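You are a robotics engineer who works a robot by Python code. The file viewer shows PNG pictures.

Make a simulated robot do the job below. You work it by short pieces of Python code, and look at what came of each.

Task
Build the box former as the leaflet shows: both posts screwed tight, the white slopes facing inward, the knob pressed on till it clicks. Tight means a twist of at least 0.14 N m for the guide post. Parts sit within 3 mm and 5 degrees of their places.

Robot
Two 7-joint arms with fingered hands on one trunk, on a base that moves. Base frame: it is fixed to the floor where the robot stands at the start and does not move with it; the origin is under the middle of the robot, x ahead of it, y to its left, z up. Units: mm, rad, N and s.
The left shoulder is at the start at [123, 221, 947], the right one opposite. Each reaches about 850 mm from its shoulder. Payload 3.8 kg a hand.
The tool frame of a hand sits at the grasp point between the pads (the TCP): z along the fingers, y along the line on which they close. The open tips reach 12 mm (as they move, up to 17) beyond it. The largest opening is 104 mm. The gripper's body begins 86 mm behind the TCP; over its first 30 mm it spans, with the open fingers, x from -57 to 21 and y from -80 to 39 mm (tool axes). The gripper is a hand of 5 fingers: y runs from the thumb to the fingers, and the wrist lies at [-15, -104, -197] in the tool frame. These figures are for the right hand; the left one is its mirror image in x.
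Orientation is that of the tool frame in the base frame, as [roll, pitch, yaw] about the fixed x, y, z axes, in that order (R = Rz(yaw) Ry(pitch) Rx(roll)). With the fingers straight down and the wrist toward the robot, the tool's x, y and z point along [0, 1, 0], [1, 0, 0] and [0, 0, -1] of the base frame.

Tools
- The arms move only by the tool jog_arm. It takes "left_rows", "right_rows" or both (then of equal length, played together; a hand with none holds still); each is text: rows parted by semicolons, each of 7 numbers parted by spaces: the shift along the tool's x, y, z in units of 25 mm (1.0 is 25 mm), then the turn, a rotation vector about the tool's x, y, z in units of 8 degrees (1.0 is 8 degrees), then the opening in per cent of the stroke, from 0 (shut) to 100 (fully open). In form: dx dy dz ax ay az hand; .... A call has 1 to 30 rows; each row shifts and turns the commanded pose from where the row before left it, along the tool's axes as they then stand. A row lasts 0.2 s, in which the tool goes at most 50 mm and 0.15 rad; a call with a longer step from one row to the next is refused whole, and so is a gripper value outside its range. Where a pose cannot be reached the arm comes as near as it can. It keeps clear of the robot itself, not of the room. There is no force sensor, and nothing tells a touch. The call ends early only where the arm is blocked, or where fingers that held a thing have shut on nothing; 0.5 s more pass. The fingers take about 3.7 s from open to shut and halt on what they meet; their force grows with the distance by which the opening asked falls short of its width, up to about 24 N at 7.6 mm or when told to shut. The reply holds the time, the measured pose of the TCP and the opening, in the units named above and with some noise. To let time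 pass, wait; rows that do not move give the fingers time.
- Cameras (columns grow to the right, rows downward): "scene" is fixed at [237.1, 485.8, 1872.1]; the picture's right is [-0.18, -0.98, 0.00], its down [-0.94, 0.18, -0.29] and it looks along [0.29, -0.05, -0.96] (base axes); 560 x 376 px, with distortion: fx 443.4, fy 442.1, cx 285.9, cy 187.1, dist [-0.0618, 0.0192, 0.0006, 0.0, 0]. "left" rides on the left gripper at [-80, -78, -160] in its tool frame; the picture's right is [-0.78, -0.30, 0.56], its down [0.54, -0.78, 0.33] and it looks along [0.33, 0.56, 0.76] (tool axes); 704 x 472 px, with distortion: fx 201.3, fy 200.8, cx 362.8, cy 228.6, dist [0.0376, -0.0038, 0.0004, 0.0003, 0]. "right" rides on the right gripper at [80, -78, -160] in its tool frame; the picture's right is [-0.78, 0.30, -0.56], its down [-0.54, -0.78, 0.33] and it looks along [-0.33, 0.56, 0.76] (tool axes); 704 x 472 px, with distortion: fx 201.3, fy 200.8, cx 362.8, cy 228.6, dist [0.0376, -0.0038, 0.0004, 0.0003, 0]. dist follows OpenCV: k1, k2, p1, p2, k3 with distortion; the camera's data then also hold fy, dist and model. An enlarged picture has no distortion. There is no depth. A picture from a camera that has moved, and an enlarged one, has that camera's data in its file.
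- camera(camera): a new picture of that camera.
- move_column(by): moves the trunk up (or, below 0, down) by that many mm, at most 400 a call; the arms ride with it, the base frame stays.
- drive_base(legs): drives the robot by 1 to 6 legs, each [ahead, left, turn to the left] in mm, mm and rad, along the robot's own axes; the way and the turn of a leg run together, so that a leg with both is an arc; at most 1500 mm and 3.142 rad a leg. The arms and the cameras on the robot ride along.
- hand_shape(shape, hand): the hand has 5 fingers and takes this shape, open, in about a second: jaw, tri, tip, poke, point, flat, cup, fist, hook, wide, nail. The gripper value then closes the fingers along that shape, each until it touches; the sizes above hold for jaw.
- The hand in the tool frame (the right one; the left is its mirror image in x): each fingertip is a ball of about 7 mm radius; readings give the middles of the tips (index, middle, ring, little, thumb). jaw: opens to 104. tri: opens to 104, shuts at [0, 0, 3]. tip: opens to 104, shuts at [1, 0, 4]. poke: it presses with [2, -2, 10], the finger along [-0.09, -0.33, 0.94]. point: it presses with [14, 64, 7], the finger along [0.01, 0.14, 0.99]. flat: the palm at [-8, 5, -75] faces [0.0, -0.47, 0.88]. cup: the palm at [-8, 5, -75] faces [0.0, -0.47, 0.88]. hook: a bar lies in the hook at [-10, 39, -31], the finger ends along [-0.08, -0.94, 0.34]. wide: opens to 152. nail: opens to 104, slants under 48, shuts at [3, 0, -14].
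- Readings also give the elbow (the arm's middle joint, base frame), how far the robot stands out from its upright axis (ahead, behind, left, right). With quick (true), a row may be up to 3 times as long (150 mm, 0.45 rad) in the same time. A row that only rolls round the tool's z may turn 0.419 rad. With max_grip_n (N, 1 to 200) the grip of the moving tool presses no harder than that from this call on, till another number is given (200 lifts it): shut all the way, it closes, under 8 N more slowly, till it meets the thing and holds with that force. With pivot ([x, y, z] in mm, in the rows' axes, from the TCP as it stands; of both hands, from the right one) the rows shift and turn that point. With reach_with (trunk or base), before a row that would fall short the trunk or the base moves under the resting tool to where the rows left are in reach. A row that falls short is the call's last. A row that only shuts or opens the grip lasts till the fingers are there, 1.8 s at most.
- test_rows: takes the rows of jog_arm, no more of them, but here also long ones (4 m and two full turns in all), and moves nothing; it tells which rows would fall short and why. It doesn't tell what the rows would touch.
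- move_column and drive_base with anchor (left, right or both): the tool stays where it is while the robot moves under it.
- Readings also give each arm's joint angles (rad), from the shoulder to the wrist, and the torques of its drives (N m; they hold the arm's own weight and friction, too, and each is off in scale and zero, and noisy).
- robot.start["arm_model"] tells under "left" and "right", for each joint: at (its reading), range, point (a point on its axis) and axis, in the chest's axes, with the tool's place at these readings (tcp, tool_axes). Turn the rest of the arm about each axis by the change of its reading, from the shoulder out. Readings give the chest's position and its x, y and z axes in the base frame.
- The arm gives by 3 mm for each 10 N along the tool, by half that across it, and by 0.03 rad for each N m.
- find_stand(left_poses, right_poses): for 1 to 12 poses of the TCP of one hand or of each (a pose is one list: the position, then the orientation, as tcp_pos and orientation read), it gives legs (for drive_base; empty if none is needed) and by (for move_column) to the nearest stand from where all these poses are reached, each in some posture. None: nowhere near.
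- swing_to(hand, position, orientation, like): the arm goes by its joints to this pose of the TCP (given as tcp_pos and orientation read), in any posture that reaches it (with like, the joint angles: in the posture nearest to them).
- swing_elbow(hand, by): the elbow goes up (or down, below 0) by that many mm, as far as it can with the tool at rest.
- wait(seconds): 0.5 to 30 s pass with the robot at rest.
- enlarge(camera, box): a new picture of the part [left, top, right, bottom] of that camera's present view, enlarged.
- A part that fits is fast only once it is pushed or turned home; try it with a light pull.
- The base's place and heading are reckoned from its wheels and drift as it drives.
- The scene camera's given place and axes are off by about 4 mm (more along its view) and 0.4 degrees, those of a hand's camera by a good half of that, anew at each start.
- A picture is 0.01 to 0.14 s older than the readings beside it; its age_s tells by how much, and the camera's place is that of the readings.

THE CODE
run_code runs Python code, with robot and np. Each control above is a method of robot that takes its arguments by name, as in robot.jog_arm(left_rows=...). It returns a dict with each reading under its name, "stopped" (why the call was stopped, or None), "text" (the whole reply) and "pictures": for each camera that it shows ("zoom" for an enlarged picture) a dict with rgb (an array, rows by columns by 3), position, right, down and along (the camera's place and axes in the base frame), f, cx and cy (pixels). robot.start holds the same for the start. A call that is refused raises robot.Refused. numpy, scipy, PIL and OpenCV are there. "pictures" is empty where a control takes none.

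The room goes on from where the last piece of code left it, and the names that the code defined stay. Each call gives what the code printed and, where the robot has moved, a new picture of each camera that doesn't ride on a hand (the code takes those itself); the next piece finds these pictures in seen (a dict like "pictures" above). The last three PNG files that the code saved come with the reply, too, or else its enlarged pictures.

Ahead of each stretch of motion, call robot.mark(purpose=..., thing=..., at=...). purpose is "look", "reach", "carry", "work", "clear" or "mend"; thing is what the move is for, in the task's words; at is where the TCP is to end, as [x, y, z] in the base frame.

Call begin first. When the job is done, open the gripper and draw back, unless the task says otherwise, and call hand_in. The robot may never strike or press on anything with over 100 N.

Request:
begin()

```text
The code runs in /workdir/runs/start0.
time: 0.0
left_tcp_pos: [384.1, 457.4, 1125.7]
left_orientation: [-3.14, 0.0, 1.57]
left_width: 103.5
left_shape: jaw
left_fingertips: [[-5.7, 58.0, 2.4], [10.6, 59.3, 4.6], [28.2, 59.9, 0.1], [43.1, 55.9, -19.3], [0.4, -59.3, 2.0]]
left_joint angles: [0.536, 1.775, 0.97, 1.587, 1.773, -2.0, 0.201]
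left_joint torques: [4.97, 9.65, 5.61, -0.56, -0.24, 0.87, -0.03]
left_elbow: [130.3, 500.5, 1031.8]
right_tcp_pos: [502.9, 18.0, 1046.4]
right_orientation: [-3.142, 0.001, 1.571]
right_width: 103.7
right_shape: jaw
right_fingertips: [[6.1, 57.6, 4.0], [-11.3, 58.6, 3.7], [-27.6, 59.4, -0.5], [-43.3, 57.2, -19.0], [0.2, -58.6, 1.4]]
right_joint angles: [2.368, 0.276, -1.073, 1.66, -1.803, 2.005, -1.873]
right_joint torques: [13.07, 0.65, 6.24, -2.2, -0.69, -0.27, -0.06]
right_elbow: [382.4, -276.4, 1068.8]
trunk travel left (down, up): [-58.0, 398.0]
robot x, y, heading: [-2.0, 1.7, -0.0]
stands out: [579.0, 316.0, 562.0, 346.0]
chest position: [86.3, -0.0, 963.1]
chest axes: [[0.9166, -0.0001, -0.3998], [0.0, 1.0, -0.0001], [0.3998, 0.0001, 0.9166]]
at 0 s; pictures: scene
```

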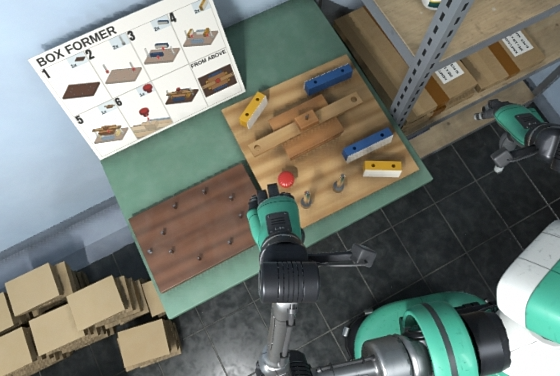

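```python
from PIL import Image
import json
print({k:(v if k not in('pictures','text') else None) for k,v in robot.start.items()})
p=robot.start['pictures']['scene']
print({k:v for k,v in p.items() if k!='rgb'})
r=robot.enlarge(camera='scene',box=[20,0,260,165])
print(r['text'])
print({k:(v if k!='rgb' else v.shape) for k,v in r['pictures']['zoom'].items()})
r=robot.enlarge(camera='scene',box=[215,40,435,230])
r=robot.enlarge(camera='scene',box=[115,150,295,300])
```

```text
{'stopped': None, 'text': None, 'time': 0.0, 'left_tcp_pos': [384.1, 457.4, 1125.7], 'left_orientation': [-3.14, 0.0, 1.57], 'left_width': 103.5, 'left_shape': 'jaw', 'left_fingertips': [[-5.7, 58.0, 2.4], [10.6, 59.3, 4.6], [28.2, 59.9, 0.1], [43.1, 55.9, -19.3], [0.4, -59.3, 2.0]], 'left_joint angles': [0.536, 1.775, 0.97, 1.587, 1.773, -2.0, 0.201], 'left_joint torques': [4.97, 9.65, 5.61, -0.56, -0.24, 0.87, -0.03], 'left_elbow': [130.3, 500.5, 1031.8], 'right_tcp_pos': [502.9, 18.0, 1046.4], 'right_orientation': [-3.142, 0.001, 1.571], 'right_width': 103.7, 'right_shape': 'jaw', 'right_fingertips': [[6.1, 57.6, 4.0], [-11.3, 58.6, 3.7], [-27.6, 59.4, -0.5], [-43.3, 57.2, -19.0], [0.2, -58.6, 1.4]], 'right_joint angles': [2.368, 0.276, -1.073, 1.66, -1.803, 2.005, -1.873], 'right_joint torques': [13.07, 0.65, 6.24, -2.2, -0.69, -0.27, -0.06], 'right_elbow': [382.4, -276.4, 1068.8], 'trunk travel left (down, up)': [-58.0, 398.0], 'robot x, y, heading': [-2.0, 1.7, -0.0], 'stands out': [579.0, 316.0, 562.0, 346.0], 'chest position': [86.3, -0.0, 963.1], 'chest axes': [[0.9166, -0.0001, -0.3998], [0.0, 1.0, -0.0001], [0.3998, 0.0001, 0.9166]], 'pictures': None, 'arm_model': {'left': {'at': [0.53582, 1.77483, 0.97058, 1.58616, 1.77308, -2.00067, 0.20141], 'range': [[-1.15192, 2.96706], [-0.40143, 2.56563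], [-2.56563, 2.56563], [0.03491, 2.51327], [-2.86234, 2.86234], [-2.00713, 2.00713], [-3.00197, 3.00197]], 'point': [[39.6, 152.0, 0.2], [39.6, 221.0, 0.2], [30.5, 306.8, 15.4], [11.5, 502.0, 80.1], [16.3, 511.7, 188.6], [32.9, 471.1, 407.3], [80.8, 471.1, 380.3]], 'axis': [[0.0001, -1.0, -0.0001], [0.8597, 0.0, 0.5108], [0.1035, -0.9792, -0.1743], [0.992, 0.1145, -0.054], [-0.0744, 0.1823, -0.9804], [-0.099, -0.9796, -0.1746], [-0.871, 0.0005, 0.4912]], 'slides': [False, False, False, False, False, False, False], 'tcp': [207.5, 456.0, 268.3], 'tool_axes': [[0.0007, 1.0, 0.0004], [0.9165, -0.0008, 0.4], [0.4, 0.0001, -0.9165]]}, 'right': {'at': [2.36859, 0.27611, -1.0732, 1.65998, -1.80362, 2.00451, -1.87239], 'range': [[-1.15192, 2.96706], [-0.40143, 2.56563], [-2.56563, 2.56563], [0.03491, 2.51327], [-2.86234, 2.86234], [-2.00713, 2.00713], [-3.00197, 3.00197]], 'point': [[39.6, -152.2, 0.1], [39.6, -221.2, 0.1], [98.4, -245.1, 60.5], [230.6, -275.9, 216.2], [225.4, -190.7, 284.2], [173.2, 2.5, 382.6], [221.1, 2.5, 355.6]], 'axis': [[0.0001, -1.0, -0.0001], [0.7161, 0.0001, -0.698], [0.6716, -0.2727, 0.6889], [-0.7201, -0.4593, 0.5202], [-0.2337, 0.8663, 0.4415], [-0.4697, 0.297, -0.8314], [0.8707, 0.0003, -0.4918]], 'slides': [False, False, False, False, False, False, False], 'tcp': [347.8, 17.5, 243.5], 'tool_axes': [[-0.0003, 1.0, 0.0001], [0.9168, 0.0002, 0.3994], [0.3994, 0.0002, -0.9168]]}}}
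{'position': array([ 237.1,  485.8, 1872.1]), 'right': array([-0.1831, -0.9831,  0.    ]), 'down': array([-0.9405,  0.1752, -0.291 ]), 'along': array([ 0.2861, -0.0533, -0.9567]), 'f': 443.4, 'cx': 285.9, 'cy': 187.1, 'fy': 442.1, 'dist': array([-0.0618,  0.0192,  0.0006,  0.    ,  0.    ]), 'model': 'radial', 'age_s': 0.092}
2.19 times; it has an f, cx and cy of its own
{'position': array([ 237.1,  485.8, 1872.1]), 'right': array([-0.1831, -0.9831,  0.    ]), 'down': array([-0.9405,  0.1752, -0.291 ]), 'along': array([ 0.2861, -0.0533, -0.9567]), 'f': 971.7, 'cx': 608.5, 'cy': 423.9, 'age_s': 0.092, 'rgb': (375, 560, 3)}
at 0 s; pictures: 002_zoom.png, 003_zoom.png, 004_zoom.png
```

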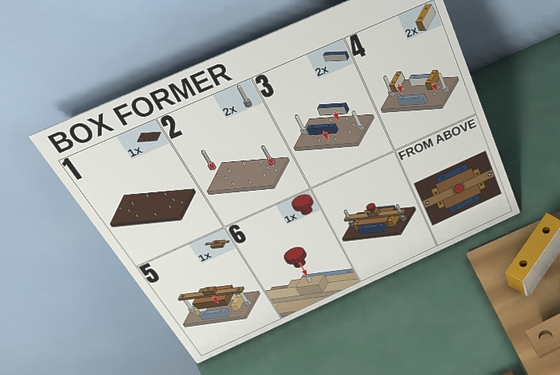

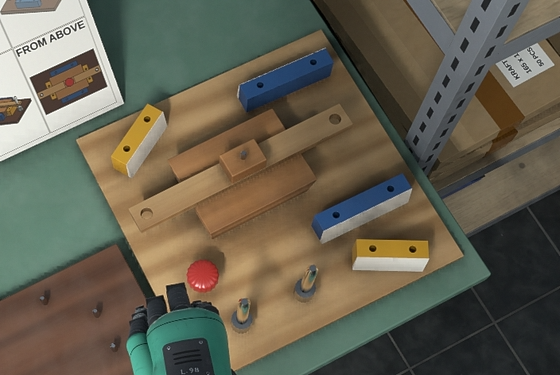

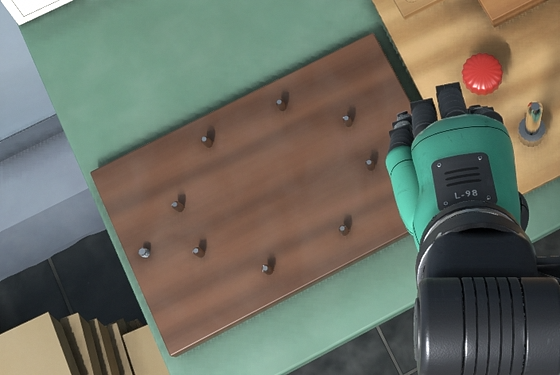

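```python
def zoom(box,cam='scene'):
    r=robot.enlarge(camera=cam,box=box)
    return r['pictures']['zoom']
def sheet(ims,name,cols=2):
    h=max(i.shape[0] for i in ims); w=max(i.shape[1] for i in ims)
    rows=(len(ims)+cols-1)//cols
    S=np.zeros((h*rows,w*cols,3),np.uint8)
    for k,i in enumerate(ims):
        S[(k//cols)*h:(k//cols)*h+i.shape[0],(k%cols)*w:(k%cols)*w+i.shape[1]]=i
    Image.fromarray(S).save(name)
def zc(x,y,w=84,cam='scene'):
    h=w*0.67
    return zoom([x-w/2,y-h/2,x+w/2,y+h/2],cam)
ims=[zc(75,85)['rgb'],zc(118,66)['rgb'],zc(157,48)['rgb'],zc(196,32)['rgb']]
sheet(ims,'a.png')
ims=[zc(106,130)['rgb'],zc(145,110)['rgb'],zc(180,95)['rgb'],zc(215,75)['rgb']]
sheet(ims,'b.png')
```

```text
at 0 s; pictures: a.png, b.png
```

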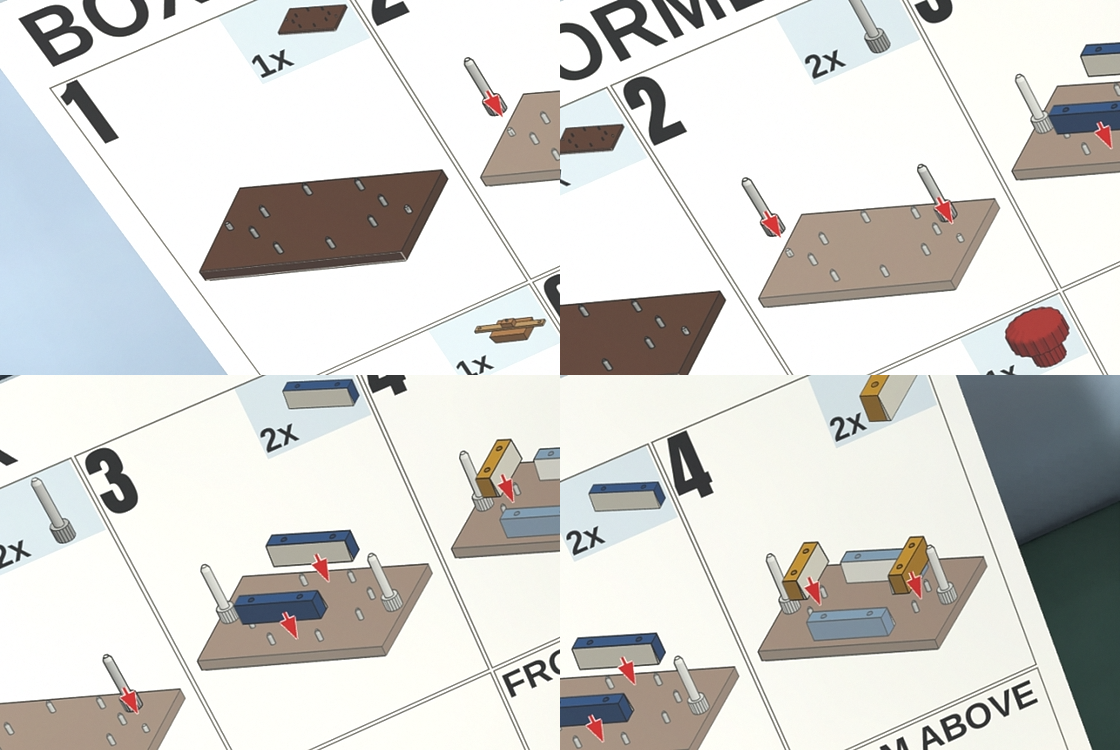

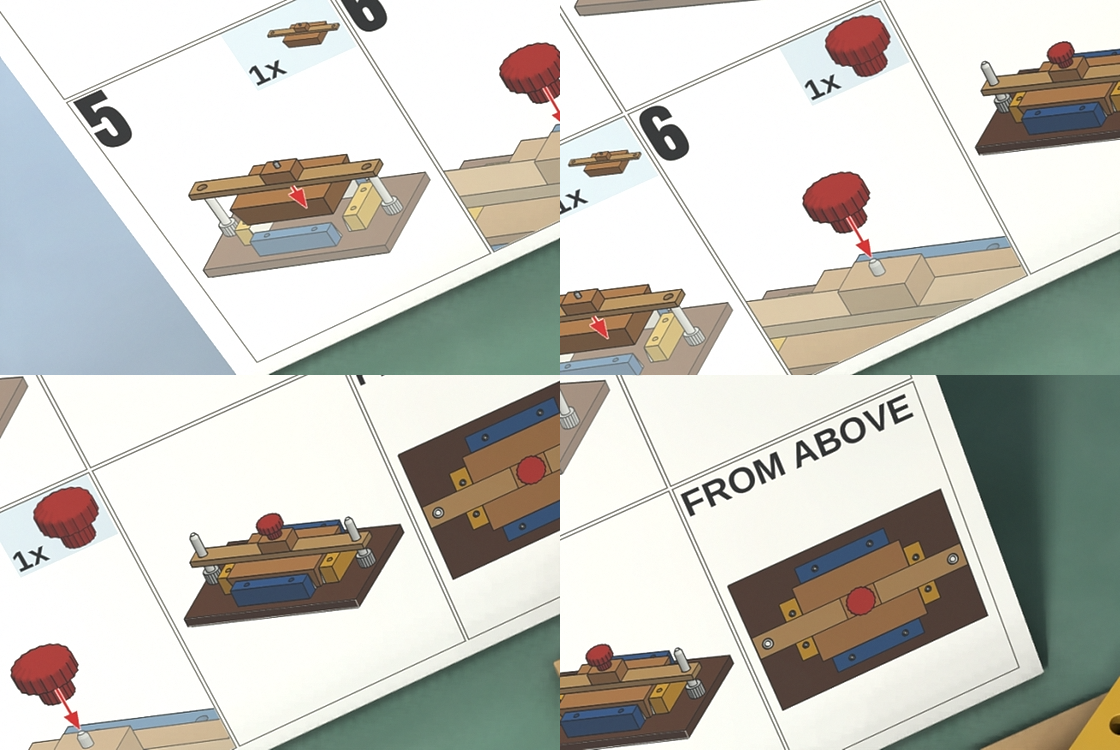

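```python
Z={}
Z['posts']=zc(315,190);Z['br']=zc(375,155);Z['tb']=zc(330,85);Z['yl']=zc(265,120)
sheet([Z[k]['rgb'] for k in ['posts','br','tb','yl']],'a.png')
L0=robot.camera(camera='left')['pictures']['left']
R0=robot.camera(camera='right')['pictures']['right']
Image.fromarray(L0['rgb']).resize((1408,944),Image.LANCZOS).save('b.png')
Image.fromarray(R0['rgb']).save('c.png')
print({k:v for k,v in L0.items() if k!='rgb'})
print({k:v for k,v in R0.items() if k!='rgb'})
```

```text
{'position': array([ 304. ,  376.5, 1285.4]), 'right': array([-0.2968, -0.777 , -0.5552]), 'down': array([-0.7771,  0.5344, -0.3325]), 'along': array([ 0.555 ,  0.3328, -0.7624]), 'f': 201.3, 'cx': 362.8, 'cy': 228.6, 'fy': 200.8, 'dist': array([ 0.0376, -0.0038,  0.0004,  0.0003,  0.    ]), 'model': 'radial', 'age_s': 0.09}
{'position': array([ 422.5,   97.8, 1207.3]), 'right': array([ 0.297, -0.777,  0.555]), 'down': array([-0.7778, -0.5339, -0.3313]), 'along': array([ 0.5538, -0.3333, -0.763 ]), 'f': 201.3, 'cx': 362.8, 'cy': 228.6, 'fy': 200.8, 'dist': array([ 0.0376, -0.0038,  0.0004,  0.0003,  0.    ]), 'model': 'radial', 'age_s': 0.112}
at 0 s; pictures: a.png, b.png, c.png
```

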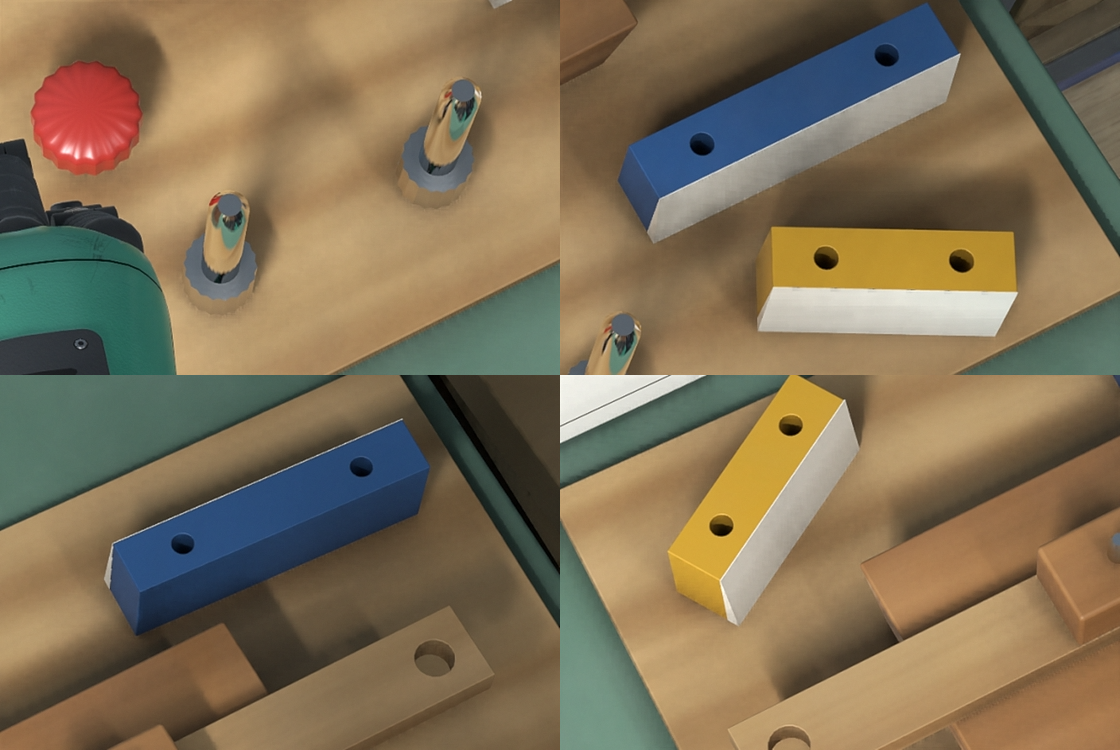

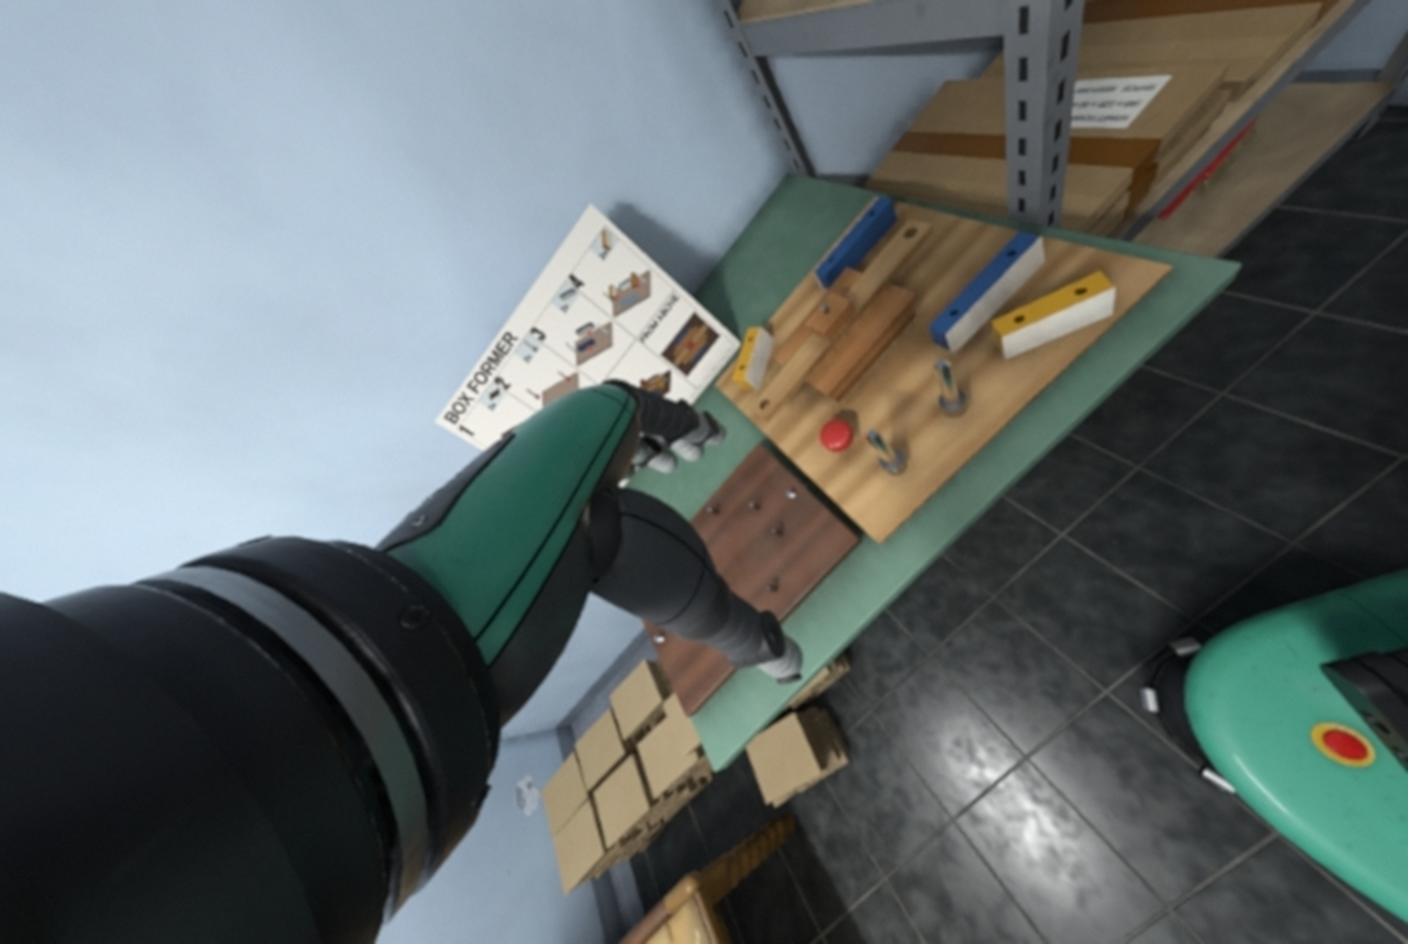

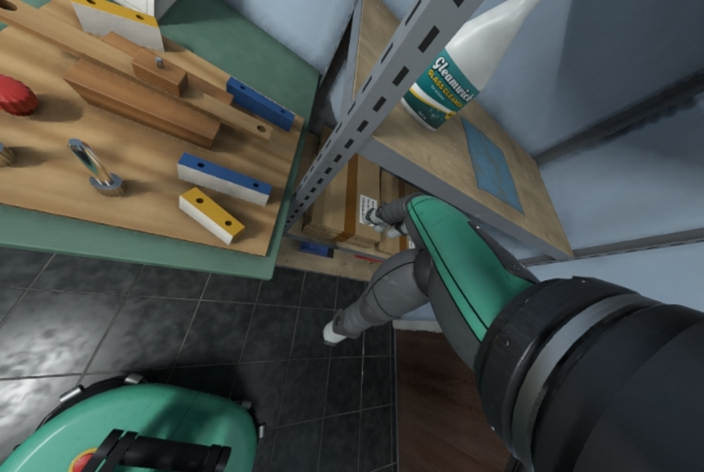

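```python
import cv2
from scipy.spatial.transform import Rotation as Rot
from scipy.optimize import least_squares
from PIL import ImageDraw
np.set_printoptions(precision=2,suppress=True,linewidth=150)
def ray(p,u,v):
    if 'dist' in p and p.get('dist') is not None:
        K=np.array([[p['f'],0,p['cx']],[0,p.get('fy',p['f']),p['cy']],[0,0,1]])
        x,y=cv2.undistortPoints(np.array([[[u,v]]],float),K,np.array(p['dist'],float))[0,0]
    else:
        x=(u-p['cx'])/p['f'];y=(v-p['cy'])/p['f']
    d=x*np.array(p['right'])+y*np.array(p['down'])+np.array(p['along'])
    return np.array(p['position'],float),d/np.linalg.norm(d)
def onz(p,u,v,z):
    o,d=ray(p,u,v);return o+d*(z-o[2])/d[2]
def proj(p,P):
    P=np.array(P,float)-p['position']
    x,y,z=P@p['right'],P@p['down'],P@p['along']
    x=x/z;y=y/z
    if p.get('dist') is not None:
        k1,k2,p1,p2,k3=p['dist'];r2=x*x+y*y;s=1+k1*r2+k2*r2*r2+k3*r2**3
        x,y=x*s+2*p1*x*y+p2*(r2+2*x*x),y*s+p1*(r2+2*y*y)+2*p2*x*y
    return np.stack([p['f']*x+p['cx'],p.get('fy',p['f'])*y+p['cy']],-1)
def tri(*obs):
    A=np.zeros((3,3));b=np.zeros(3);rs=[]
    for p,u,v in obs:
        o,d=ray(p,u,v);M=np.eye(3)-np.outer(d,d);A+=M;b+=M@o;rs.append((o,M))
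    X=np.linalg.solve(A,b)
    return X,np.array([np.linalg.norm(M@(X-o)) for o,M in rs])
def grid(p,s=2,step=50):
    im=Image.fromarray(p['rgb'] if isinstance(p,dict) else p);w,h=im.size
    im=im.resize((w*s,h*s),Image.BICUBIC);d=ImageDraw.Draw(im)
    for x in range(0,w,step):
        d.line([(x*s,0),(x*s,8)],fill=(255,255,0));d.text((x*s+2,8),str(x),fill=(255,255,0))
    for y in range(0,h,step):
        d.line([(0,y*s),(8,y*s)],fill=(255,255,0));d.text((10,y*s),str(y),fill=(255,255,0))
    return im
Z['L1']=zoom([400,120,570,250],'left')
Z['L2']=zoom([350,85,500,215],'left')
Z['L3']=zoom([310,210,460,340],'left')
Z['R1']=zoom([0,100,170,230],'right')
Z['R2']=zoom([150,130,320,270],'right')
Z['R3']=zoom([50,0,310,160],'right')
sheet([Z[k]['rgb'] for k in ['L1','L2','L3','R1']],'a.png')
sheet([Z[k]['rgb'] for k in ['R2','R3']],'b.png')
print([Z[k]['rgb'].shape for k in Z])
```

```text
[(375, 560, 3), (375, 560, 3), (375, 560, 3), (375, 560, 3), (474, 704, 3), (474, 704, 3), (474, 704, 3), (474, 704, 3), (474, 704, 3), (474, 704, 3)]
at 0 s; pictures: a.png, b.png
```

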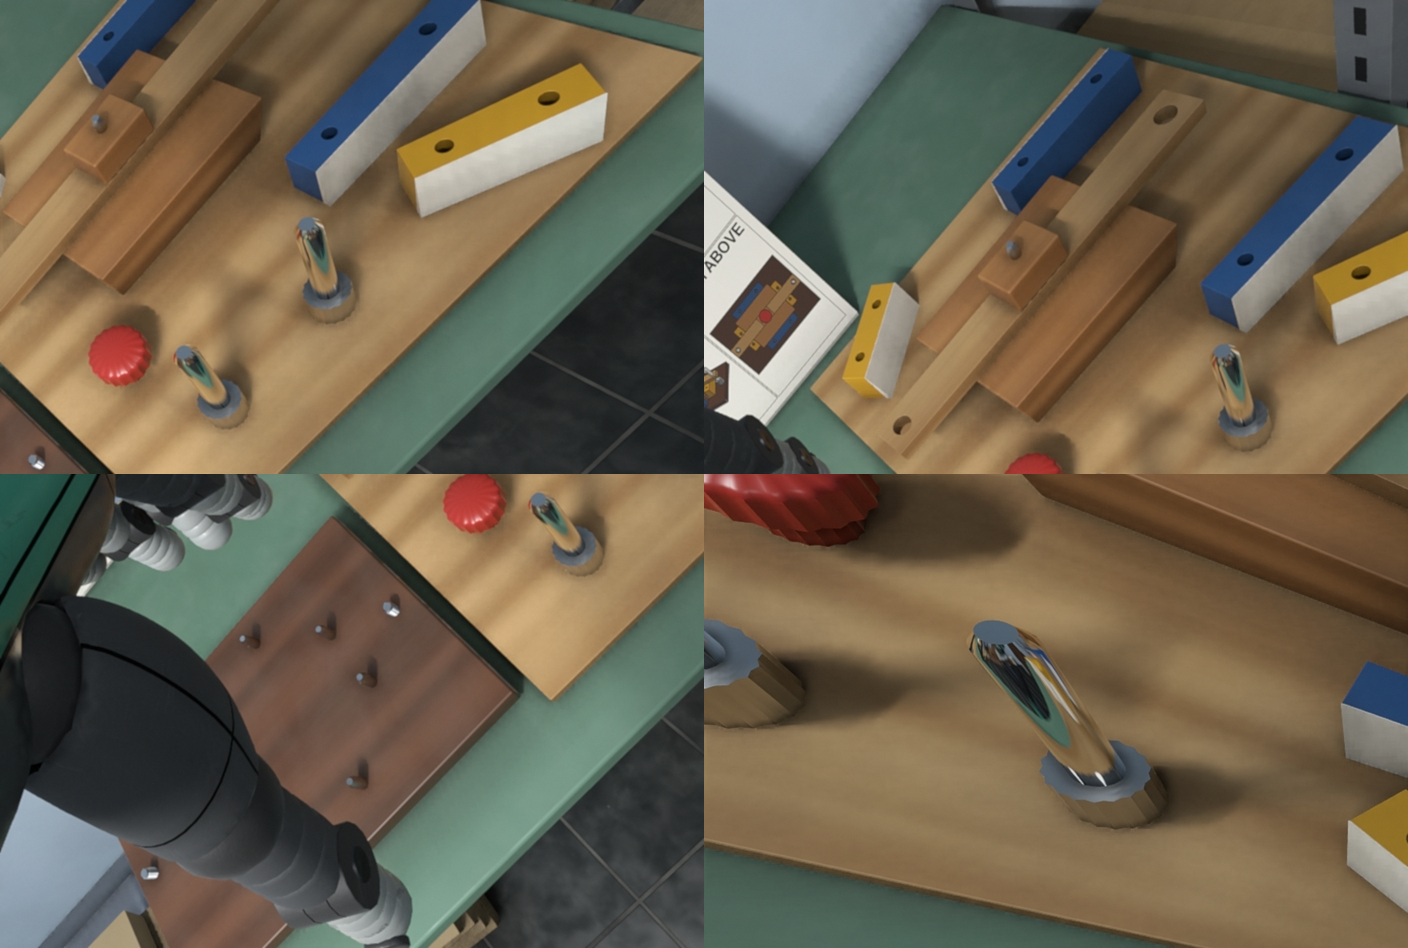

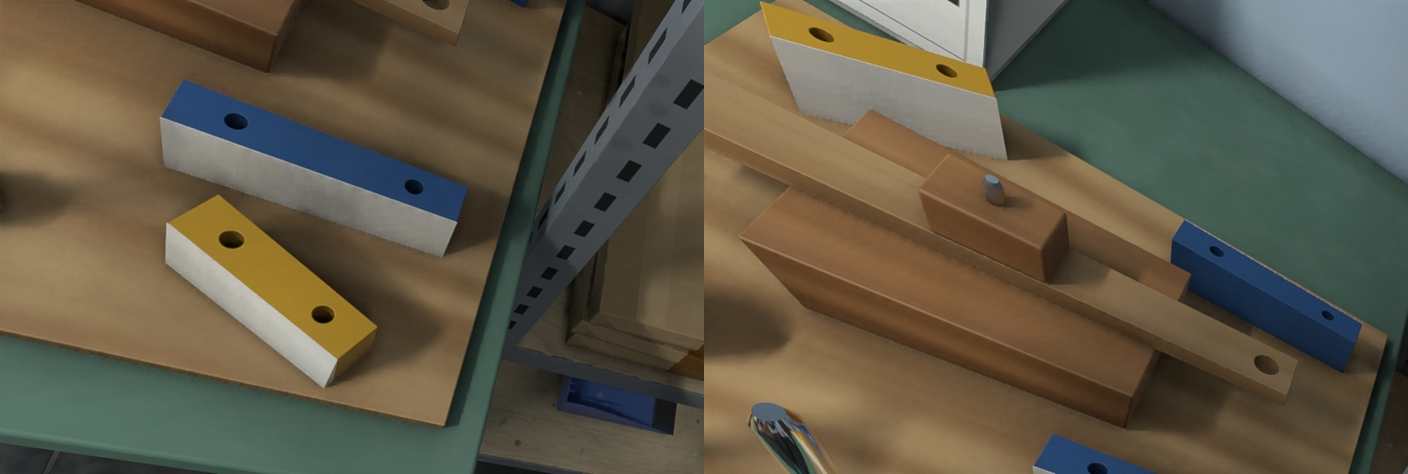

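```python
F={
'postA':[('posts',230,205),('L1',184,354),('L3',540,26)],
'postB':[('posts',463,90),('L1',308,225),('R1',292,159)],
'b1a':[('br',142,144),('L1',329,133),('R2',236,121)],
'b1b':[('br',327,55),('L1',428,29),('R2',414,187)],
'y1a':[('br',266,258),('L1',444,146),('R2',231,239)],
'y1b':[('br',401,261),('L1',548,98),('R2',322,315)],
'b2a':[('tb',182,169),('L2',318,162),('R3',512,251)],
'b2b':[('tb',361,92),('L2',392,79),('R3',623,315)],
'y2a':[('yl',161,150),('L2',156,357),('R3',117,35)],
'y2b':[('yl',231,50),('L2',172,304),('R3',242,70)],
'ph_r':[('tb',434,283),('L2',461,114),('R3',562,364)],
'pin':[('L2',308,244),('R3',288,179)],
}
for k,v in F.items():
    print(k,*tri(*[(Z[a],u,w) for a,u,w in v]))
Z['bl']=zc(165,238);Z['bm']=zc(215,205);Z['bb']=zc(215,245);Z['pl']=zc(280,140)
sheet([Z[k]['rgb'] for k in ['bl','bm','bb','pl']],'a.png')
```

```text
postA [506.97 385.22 895.29] [0.23 0.64 0.41]
postB [526.12 299.62 909.41] [2.64 0.8  1.99]
b1a [609.81 243.18 846.59] [2.32 0.08 2.4 ]
b1b [632.25 166.46 846.42] [2.61 0.34 2.78]
y1a [556.92 208.39 847.76] [2.07 0.28 2.24]
y1b [546.48 159.85 848.39] [2.05 0.88 2.68]
b2a [811.48 301.46 844.21] [2.99 0.31 2.87]
b2b [832.61 223.98 843.99] [3.15 0.25 3.14]
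y2a [750.87 490.97 844.29] [3.33 1.77 2.49]
y2b [788.12 457.73 845.06] [3.09 1.39 2.38]
ph_r [733.52 219.5  865.23] [2.76 0.35 3.04]
pin [686.37 348.06 903.07] [0.1 0.1]
at 0 s; pictures: a.png
```

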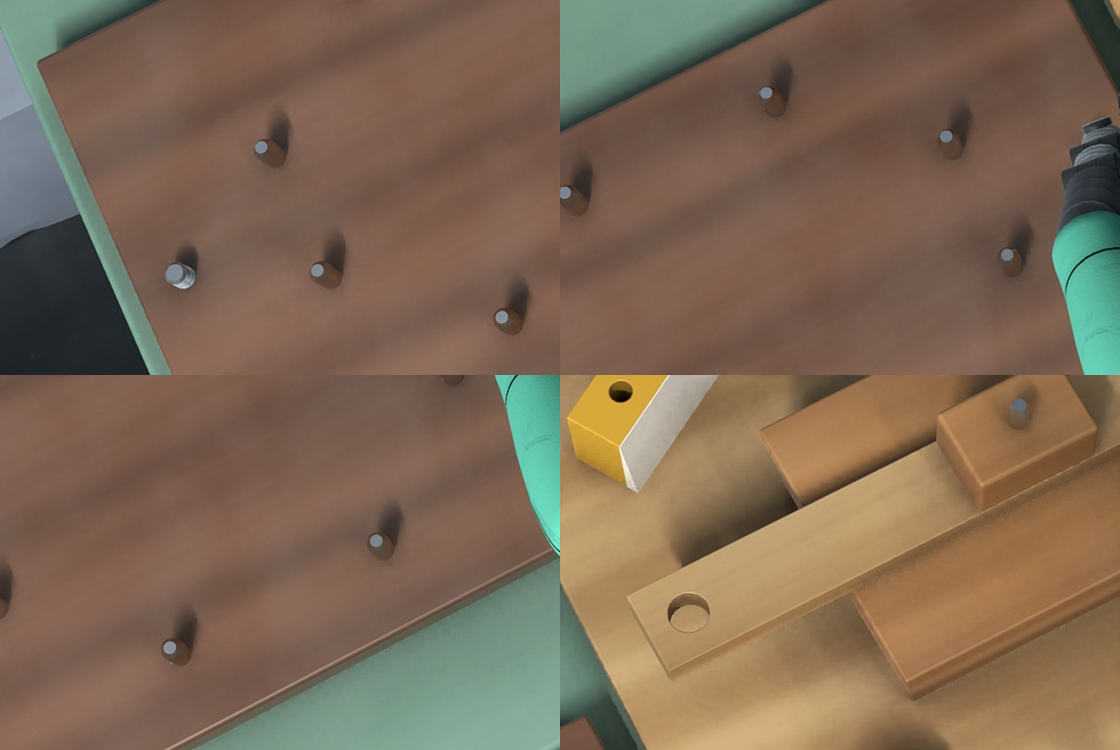

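```python
CAM={'scene':robot.start['pictures']['scene'],'left':L0,'right':R0}
def refresh(cam):
    r=robot.camera(camera=cam);CAM[cam]=r['pictures'][cam];return r
def look(cam,P,mag=6):
    p=CAM[cam];h,w=p['rgb'].shape[:2]
    u,v=proj(p,P);bw,bh=w/mag,h/mag
    u=np.clip(u,bw/2,w-bw/2);v=np.clip(v,bh/2,h-bh/2)
    z=zoom([float(u-bw/2),float(v-bh/2),float(u+bw/2),float(v+bh/2)],cam);z['cam']=cam
    return z
F2={'studL':[('bl',175,272),('L3',147,399)],'pFR':[('bm',206,93),('L3',243,164)],'pR1':[('bm',386,137),('L3',319,154)],'pR2':[('bm',447,255),('L3',360,202)],'pNR':[('bb',376,166),('L3',350,307)],
'ph_l':[('pl',129,237),('L2',198,425)],'pin':[('pl',459,31),('L2',308,244),('R3',288,179)]}
for k,v in F2.items():
    print(k,*tri(*[(Z[a],u,w) for a,u,w in v]))
r=refresh('left');print(r['text'])
for i in range(5):
    r=refresh('left');print(CAM['left']['position'],CAM['left']['along']*100,r.get('left_tcp_pos'),r.get('left_joint torques'))
print(r.keys())
```

```text
studL [453.4  779.22 817.11] [1.86 1.86]
pFR [576.26 628.27 828.41] [0.56 0.56]
pR1 [547.73 564.98 828.5 ] [0.07 0.07]
pR2 [499.59 549.87 827.44] [0.28 0.28]
pNR [439.17 585.05 827.46] [0.68 0.68]
ph_l [654.71 480.34 855.16] [0.68 0.68]
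pin [690.62 349.21 900.52] [2.86 1.77 2.23]
taken
[ 304.   376.5 1285.4] [ 55.5   33.28 -76.24] None None
[ 304.   376.5 1285.4] [ 55.5   33.28 -76.24] None None
[ 304.   376.5 1285.4] [ 55.5   33.28 -76.24] None None
[ 304.   376.5 1285.4] [ 55.5   33.28 -76.24] None None
[ 304.   376.5 1285.4] [ 55.5   33.28 -76.24] None None
dict_keys(['stopped', 'text', 'taken', 'pictures'])
at 0 s; pictures: none, as the robot has not moved
```

```python
F.update(F2)
F['studR']=[('L3',389,133)]
F['pL1']=[('bl',261,147)];F['pL2']=[('bl',318,270)];F['pNL']=[('bb',170,273)];F['pFL']=[('bm',5,192)]
camof=lambda a:'left' if a[0]=='L' else 'right' if a[0]=='R' else 'scene'
O={}
for k,v in F.items():
    for a,u,w in v:
        o,d=ray(Z[a],u,w);P=o+d*500
        z=look(camof(a),P);O[(k,camof(a))]=[z,proj(z,P)]
def crops(items,name,half=24,s=4,cols=7,polys=None):
    ims=[]
    for n,(lab,z,uv) in enumerate(items):
        M=np.array([[1/s,0,uv[0]-half],[0,1/s,uv[1]-half]])
        c=cv2.warpAffine(z['rgb'],M,(2*half*s,2*half*s),flags=cv2.INTER_CUBIC|cv2.WARP_INVERSE_MAP)
        c=np.ascontiguousarray(c)
        cv2.drawMarker(c,(half*s,half*s),(255,0,0),cv2.MARKER_CROSS,9,1)
        if polys is not None and polys[n] is not None:
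            for q in (np.array(polys[n])-uv+half)*s: cv2.circle(c,(int(round(q[0])),int(round(q[1]))),1,(0,255,0),-1)
        cv2.putText(c,lab,(2,12),cv2.FONT_HERSHEY_SIMPLEX,0.42,(255,255,255),1)
        ims.append(c)
    sheet(ims,name,min(cols,len(ims)))
crops([(k[0]+' '+k[1],v[0],v[1]) for k,v in O.items()],'a.png')
```

```text
at 0 s; pictures: a.png
```

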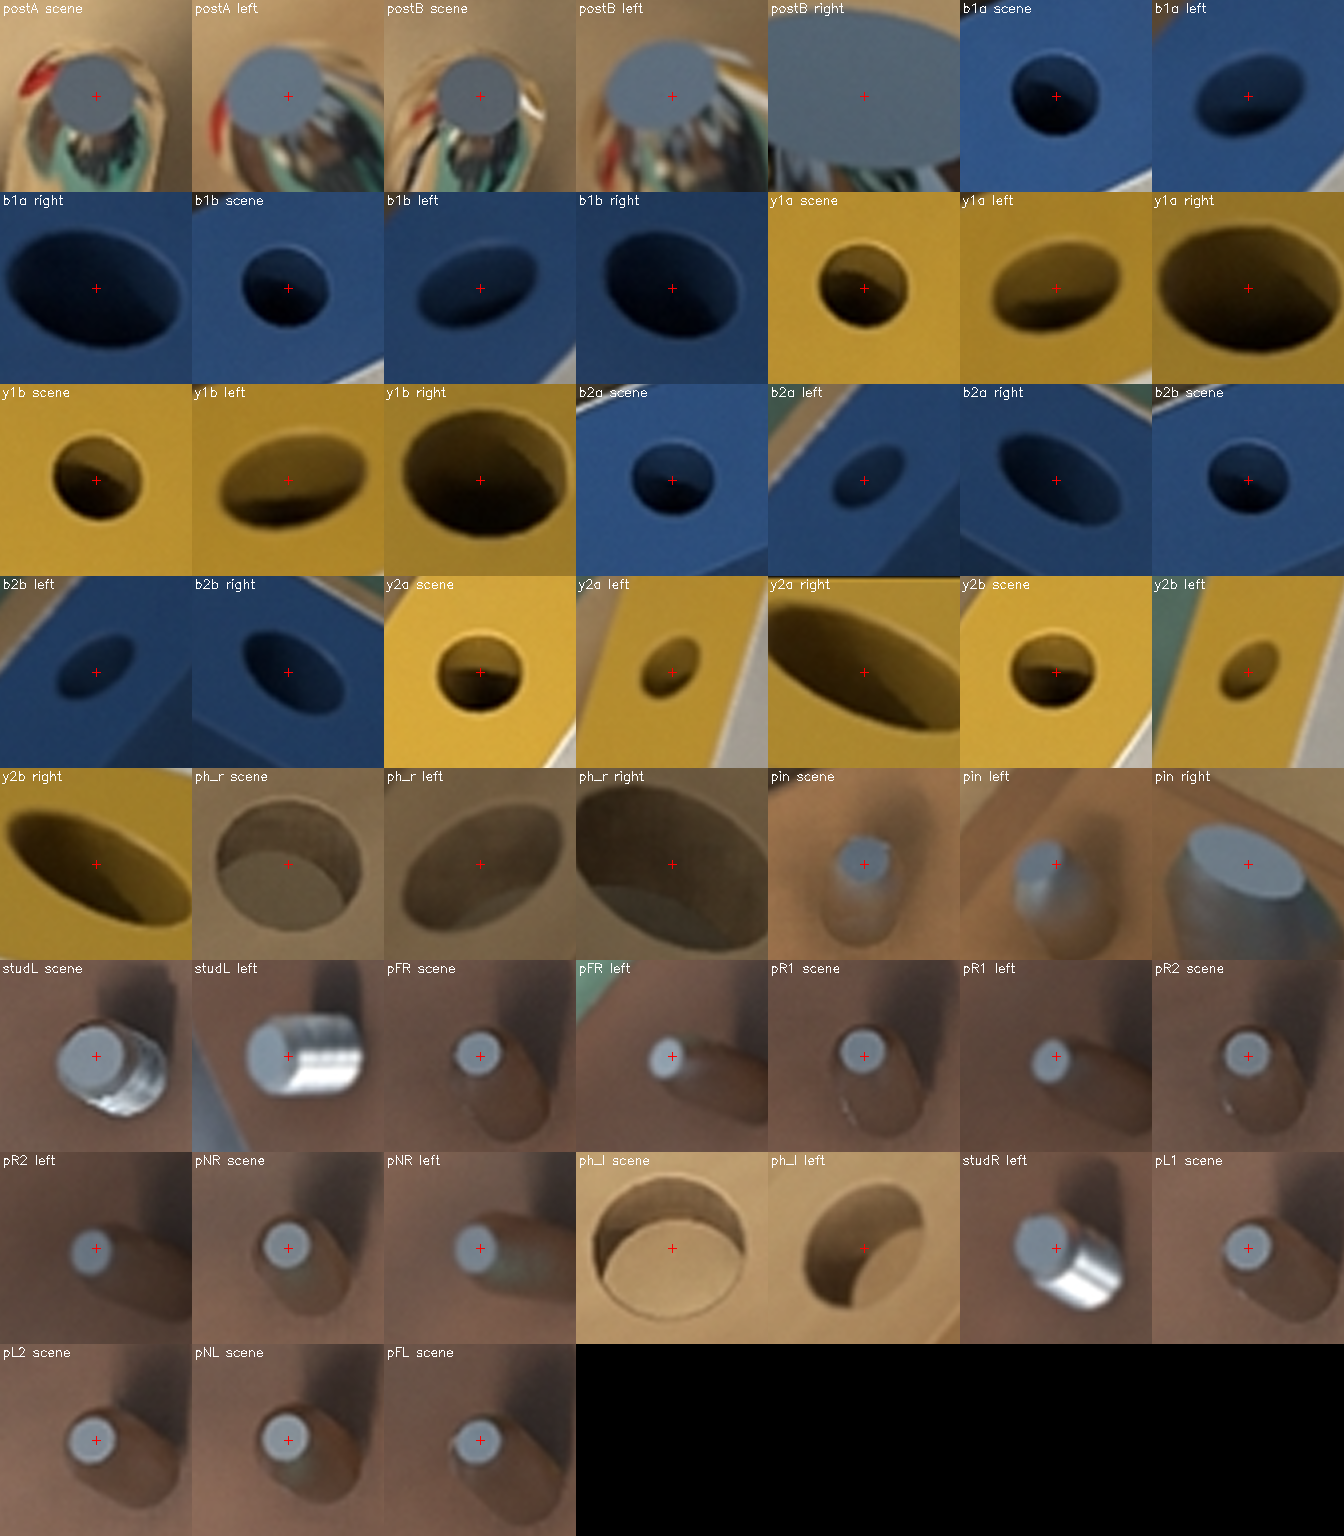

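```python
pts=[(93,96),(274,92),(478,96),(662,85),(850,89),(1055,95),(1250,95),(94,289),(285,287),(477,287),(671,284),(863,285),(1056,286),(1250,289),(98,478),(293,481),(485,473),(673,479),(868,477),(1060,479),(1248,478),(95,667),(294,673),(480,673),(670,668),(862,668),(1053,671),(1249,671),(100,869),(289,866),(482,868),(668,868),(863,860),(1041,862),(1247,861),(95,1053),(268,1054),(479,1053),(666,1058),(863,1050),(1050,1060),(1247,1054),(91,1252),(287,1245),(476,1249),(669,1249),(864,1245),(1041,1243),(1248,1247),(93,1440),(285,1437),(478,1441)]
def uncrop(uv,q,half=24,s=4): return np.array(uv)+(np.array(q)%(2*half*s))/s-half
OBS=[]  # name, cam, shot, pic(meta), uv
meta=lambda z:{k:v for k,v in z.items() if k!='rgb'}
for (k,v),q in zip(O.items(),pts):
    OBS.append((k[0],k[1],0,meta(v[0]),uncrop(v[1],q)))
CAL={c:np.zeros(6) for c in('scene','left','right')}
def corr(p,c):
    R=np.stack([p['right'],p['down'],p['along']],1)
    R2=R@Rot.from_rotvec(c[3:6]/1000).as_matrix()
    q=dict(p);q['position']=p['position']+R@c[:3];q['right'],q['down'],q['along']=R2.T
    return q
def rz(a): return np.array([[np.cos(a),-np.sin(a),0],[np.sin(a),np.cos(a),0],[0,0,1]])
G0=dict(bx=490,by=645,ba=17.,zp=828,zs=820,ds=135,dy=95,hy=25,db=62,hb=40,zw=846,zpost=900,zbar=860,zpin=900,
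 Ax=507,Ay=385,Bx=526,By=300,b1x=621,b1y=205,b1a=16,b2x=822,b2y=262,b2a=15,y1x=552,y1y=184,y1a=-12,y2x=769,y2y=474,y2a=48,ux=690,uy=349,ua=17)
def model(g):
    P={}
    def put(n,x,y,a,l,z): P[n]=np.array([x,y,z])+rz(np.radians(a))@np.array([l[0],l[1],0])
    B=(g['bx'],g['by'],g['ba'])
    put('studL',*B,(0,g['ds']),g['zs']);put('studR',*B,(0,-g['ds']),g['zs'])
    for n,l in dict(pL1=(g['hy'],g['dy']),pL2=(-g['hy'],g['dy']),pR1=(g['hy'],-g['dy']),pR2=(-g['hy'],-g['dy']),pFL=(g['db'],g['hb']),pFR=(g['db'],-g['hb']),pNL=(-g['db'],g['hb']),pNR=(-g['db'],-g['hb'])).items(): put(n,*B,l,g['zp'])
    for w in('b1','b2','y1','y2'):
        h=g['h'+w[0]]
        put(w+'a',g[w+'x'],g[w+'y'],g[w+'a'],(0,h),g['zw']);put(w+'b',g[w+'x'],g[w+'y'],g[w+'a'],(0,-h),g['zw'])
    U=(g['ux'],g['uy'],g['ua'])
    put('ph_l',*U,(0,g['ds']),g['zbar']);put('ph_r',*U,(0,-g['ds']),g['zbar']);put('pin',*U,(0,0),g['zpin'])
    P['postA']=np.array([g['Ax'],g['Ay'],g['zpost']]);P['postB']=np.array([g['Bx'],g['By'],g['zpost']])
    return P
def BA(verbose=True):
    global G,PT,SHOT
    keys=list(G0);shots=sorted({(o[1],o[2]) for o in OBS if o[1]!='scene'})
    def unpack(x):
        g=dict(zip(keys,x));n=len(keys)
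        cal={c:x[n+6*i:n+6*i+6] for i,c in enumerate(CAL)};n+=18
        sh={s:x[n+6*i:n+6*i+6] for i,s in enumerate(shots)}
        return g,cal,sh
    def res(x):
        g,cal,sh=unpack(x);P=model(g);r=[]
        for n,c,s,p,uv in OBS:
            cc=cal[c]+(sh[(c,s)] if c!='scene' else 0)
            r+=list((proj(corr(p,cc),P[n])-uv)/(0.4 if c=='scene' else 0.8))
        for c in cal:
            k=1 if c=='scene' else 0.6
            r+=list(cal[c]/(k*np.array([3,3,5,5,5,5])))
        for s in sh: r+=list(sh[s]/np.array([.3,.3,.3,1,1,1]))
        return np.array(r)
    x0=np.r_[[G0[k] for k in keys],np.zeros(18+6*len(shots))]
    s=least_squares(res,x0,loss='soft_l1',f_scale=2)
    g,cal,SHOT=unpack(s.x);CAL.update(cal);G=g;PT=model(g)
    sd=np.sqrt(np.diag(np.linalg.pinv(s.jac.T@s.jac)))
    if verbose:
        print(', '.join(f'{k}={g[k]:.1f}±{sd[i]:.1f}' for i,k in enumerate(keys)));print(cal)
        r=res(s.x)[:2*len(OBS)].reshape(-1,2)
        print('rms',np.sqrt((r**2).mean()),[(o[0],o[1],o[2],rr) for o,rr in zip(OBS,r) if np.abs(rr).max()>2.5])
BA()
```

```text
bx=491.9±2.3, by=645.2±2.9, ba=17.6±0.1, zp=834.9±4.0, zs=827.9±4.0, ds=138.0±0.9, dy=91.4±0.6, hy=25.2±0.2, db=71.3±0.5, hb=40.3±0.3, zw=839.4±4.0, zpost=904.2±3.5, zbar=859.3±3.8, zpin=895.9±3.6, Ax=502.2±2.1, Ay=387.6±1.6, Bx=528.0±2.2, By=300.5±1.5, b1x=624.0±2.8, b1y=204.6±1.6, b1a=16.4±0.2, b2x=825.0±4.0, b2y=262.5±1.7, b2a=15.3±0.2, y1x=554.6±2.4, y1y=183.3±1.6, y1a=-11.9±0.2, y2x=772.7±3.7, y2y=475.9±2.2, y2a=48.6±0.3, ux=693.5±3.2, uy=350.4±1.7, ua=18.1±0.1
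{'scene': array([ 3.2 ,  2.75,  1.99,  0.08, -3.93, -1.66]), 'left': array([-0.84,  1.47,  0.13,  0.18, -1.23,  4.46]), 'right': array([ 1.3 , -1.35,  2.16, -1.55,  2.57, -2.02])}
rms 0.3709605294735295 []
at 0 s; pictures: none, as the robot has not moved
```

```python
def C(p,cam=None):
    return corr(p,CAL[cam or p['cam']])
ZC={k:C(v,camof(k)) for k,v in Z.items()}
def T(*a): 
    return tri(*[(ZC[k],u,v) for k,u,v in a])
print('tray corner',T(('L1',701,59),('R2',446,425)))
print('y1 top corners')
for a in [[('br',212,227),('L1',398,149),('R2',218,195)],[('br',213,286),('L1',415,176),('R2',167,224)],[('br',454,232),('L1',582,63),('R2',376,326)],[('br',457,292),('L1',607,93),('R2',337,359)],[('br',198,331),('L1',421,215),('R2',166,262)],[('br',435,336),('L1',604,139),('R2',325,386)],
 [('br',70,145),('L1',287,157),('R2',184,80)],[('br',99,198),('L1',317,172),('R2',161,118)],[('br',93,242),('L1',329,204),('R2',164,165)],[('br',400,54),('L2',693,126),('R2',457,222)],[('br',386,101),('L1',485,44),('R2',444,256)]]:
    print(*T(*a))
print('punch')
for a in [[('pl',377,413),('L2',275,264),('R3',243,153)],[('pl',420,484),('L2',305,290),('R3',215,189)],[('pl',537,428),('L2',355,238),('R3',338,251)],[('pl',420,511),('L2',317,308),('R3',226,226)],[('pl',350,684),('L2',317,406),('R3',36,238)],[('pl',353,323),('L2',331,421),('R3',101,305)]]:
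    a=[(k,u,v-375 if k=='pl' and v>375 else v) for k,u,v in a]
    print(*T(*a))
print('board corner L3',onz(ZC['L3'],516,215,818),onz(ZC['L3'],331,44,818),onz(ZC['bl'],38,64,818))
a=look('right',PT['postB']-[0,0,45],4);b=look('right',[565,430,830],4);c=look('left',[565,430,830]);d=look('left',PT['postA']-[0,0,45])
Z['Rp']=a;Z['Rk']=b;Z['Lk']=c;Z['Lp']=d
sheet([x['rgb'] for x in(a,b,c,d)],'a.png')
```

```text
tray corner (array([541.19,  82.71, 800.26]), array([0.05, 0.05]))
y1 top corners
[574.92 224.8  839.82] [0.2  0.24 0.06]
[551.86 229.71 840.62] [0.51 0.8  0.85]
[556.17 137.03 841.1 ] [0.09 0.28 0.24]
[533.46 141.48 839.82] [0.03 0.15 0.18]
[546.88 230.89 804.81] [0.68 0.67 0.25]
[528.44 142.21 804.56] [0.59 0.43 0.73]
[616.53 269.86 839.5 ] [0.41 0.7  0.32]
[594.01 263.58 838.97] [0.35 0.43 0.1 ]
[589.17 262.65 804.77] [0.28 0.58 0.38]
[630.67 138.16 839.32] [0.12 0.31 0.42]
[626.8  136.41 802.97] [0.67 0.28 0.56]
punch
[699.73 376.44 888.28] [3.06 4.14 2.54]
[670.78 368.14 883.75] [0.75 0.84 0.25]
[685.9  322.3  880.51] [0.55 0.88 0.53]
[669.81 367.88 862.92] [0.88 0.54 0.52]
[612.42 404.83 847.55] [0.73 1.21 1.02]
[622.39 402.86 805.04] [0.71 1.03 0.37]
board corner L3 [442.99 463.24 818.  ] [630.46 527.12 818.  ] [538.33 822.35 818.  ]
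at 0 s; pictures: a.png
```

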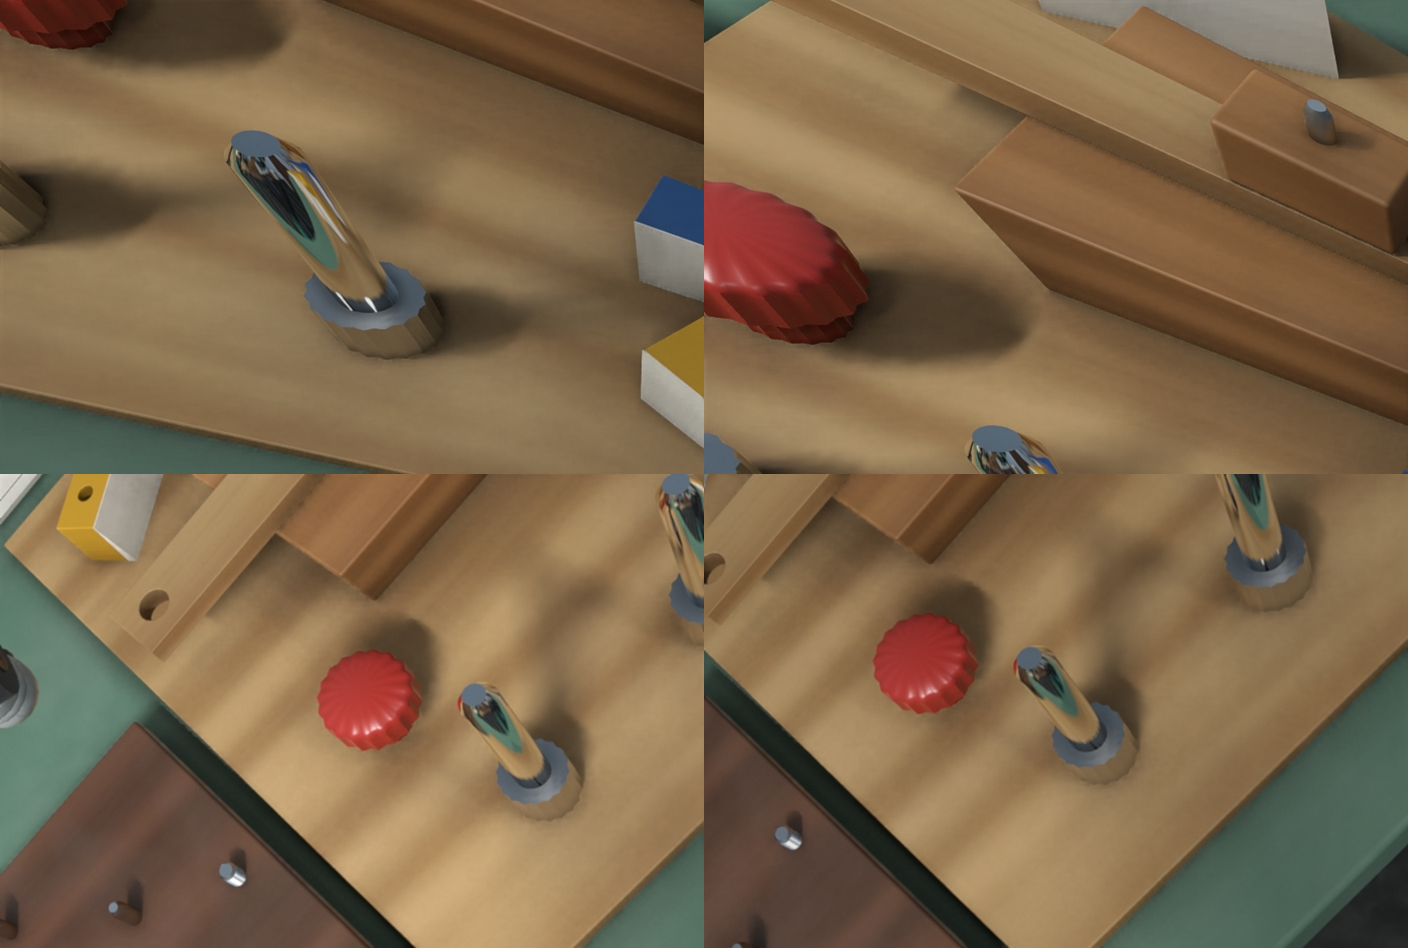

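```python
def circ(c,r,n=40,R=np.eye(3)):
    t=np.linspace(0,2*np.pi,n+1);return np.array(c)+(R@np.stack([r*np.cos(t),r*np.sin(t),0*t])).T
def over(z,polys,s=2,col=(0,255,0),cal=True,crop=None):
    p=C(z) if cal else z
    im=cv2.warpAffine(z['rgb'],np.array([[1/s,0,0],[0,1/s,0]],float),(z['rgb'].shape[1]*s,z['rgb'].shape[0]*s),flags=cv2.INTER_CUBIC|cv2.WARP_INVERSE_MAP)
    for pl in polys:
        q=proj(p,np.atleast_2d(pl))*s
        if len(q)==1: cv2.drawMarker(im,tuple(int(round(a)) for a in q[0]),col,cv2.MARKER_CROSS,8,1)
        else: cv2.polylines(im,[np.round(q*16).astype(np.int32)],False,col,1,cv2.LINE_AA,4)
    if crop is not None:
        c,hw,hh=crop;u,v=(proj(p,c)*s).astype(int);H,W=im.shape[:2]
        u=int(np.clip(u,hw,W-hw));v=int(np.clip(v,hh,H-hh));im=im[v-hh:v+hh,u-hw:u+hw]
    return im
def postm(top,R=np.eye(3)):
    top=np.array(top);ax=R[:,2]
    return [circ(top,4.2,R=R),circ(top-8*ax,8,R=R),circ(top-76*ax,8,R=R),circ(top-76*ax,15,R=R),circ(top-100.5*ax,15,R=R)]
Z['Sp']=look('scene',PT['postB']-[0,-40,45]);Z['Sk']=look('scene',[565,430,830])
kc=tri((C(Z['Lk']),369,700-474),(ZC['posts'],87,117));print(kc)
def knobm(c): return [circ([c[0],c[1],803.5],12),circ([c[0],c[1],824],22),circ([c[0],c[1],835],22),[c[0],c[1],840]]
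def studm(t,h=12): return [circ(t,3),circ(t-[0,0,h],4)]
sheet([over(Z['Rp'],postm(PT['postB']),crop=(PT['postB']-[0,0,45],300,280)),over(Z['Sp'],postm(PT['postB'])+postm(PT['postA']),crop=(PT['postB']-[0,-40,45],340,280)),
over(Z['Lk'],postm(PT['postA'])+knobm(kc[0])+studm(PT['studR'])+studm(PT['pR1'],19),crop=([550,460,820],470,280)),over(Z['Rk'],knobm(kc[0]),crop=(kc[0],300,280))],'a.png')
```

```text
(array([566.62, 425.29, 826.6 ]), array([0.13, 0.13]))
at 0 s; pictures: a.png
```

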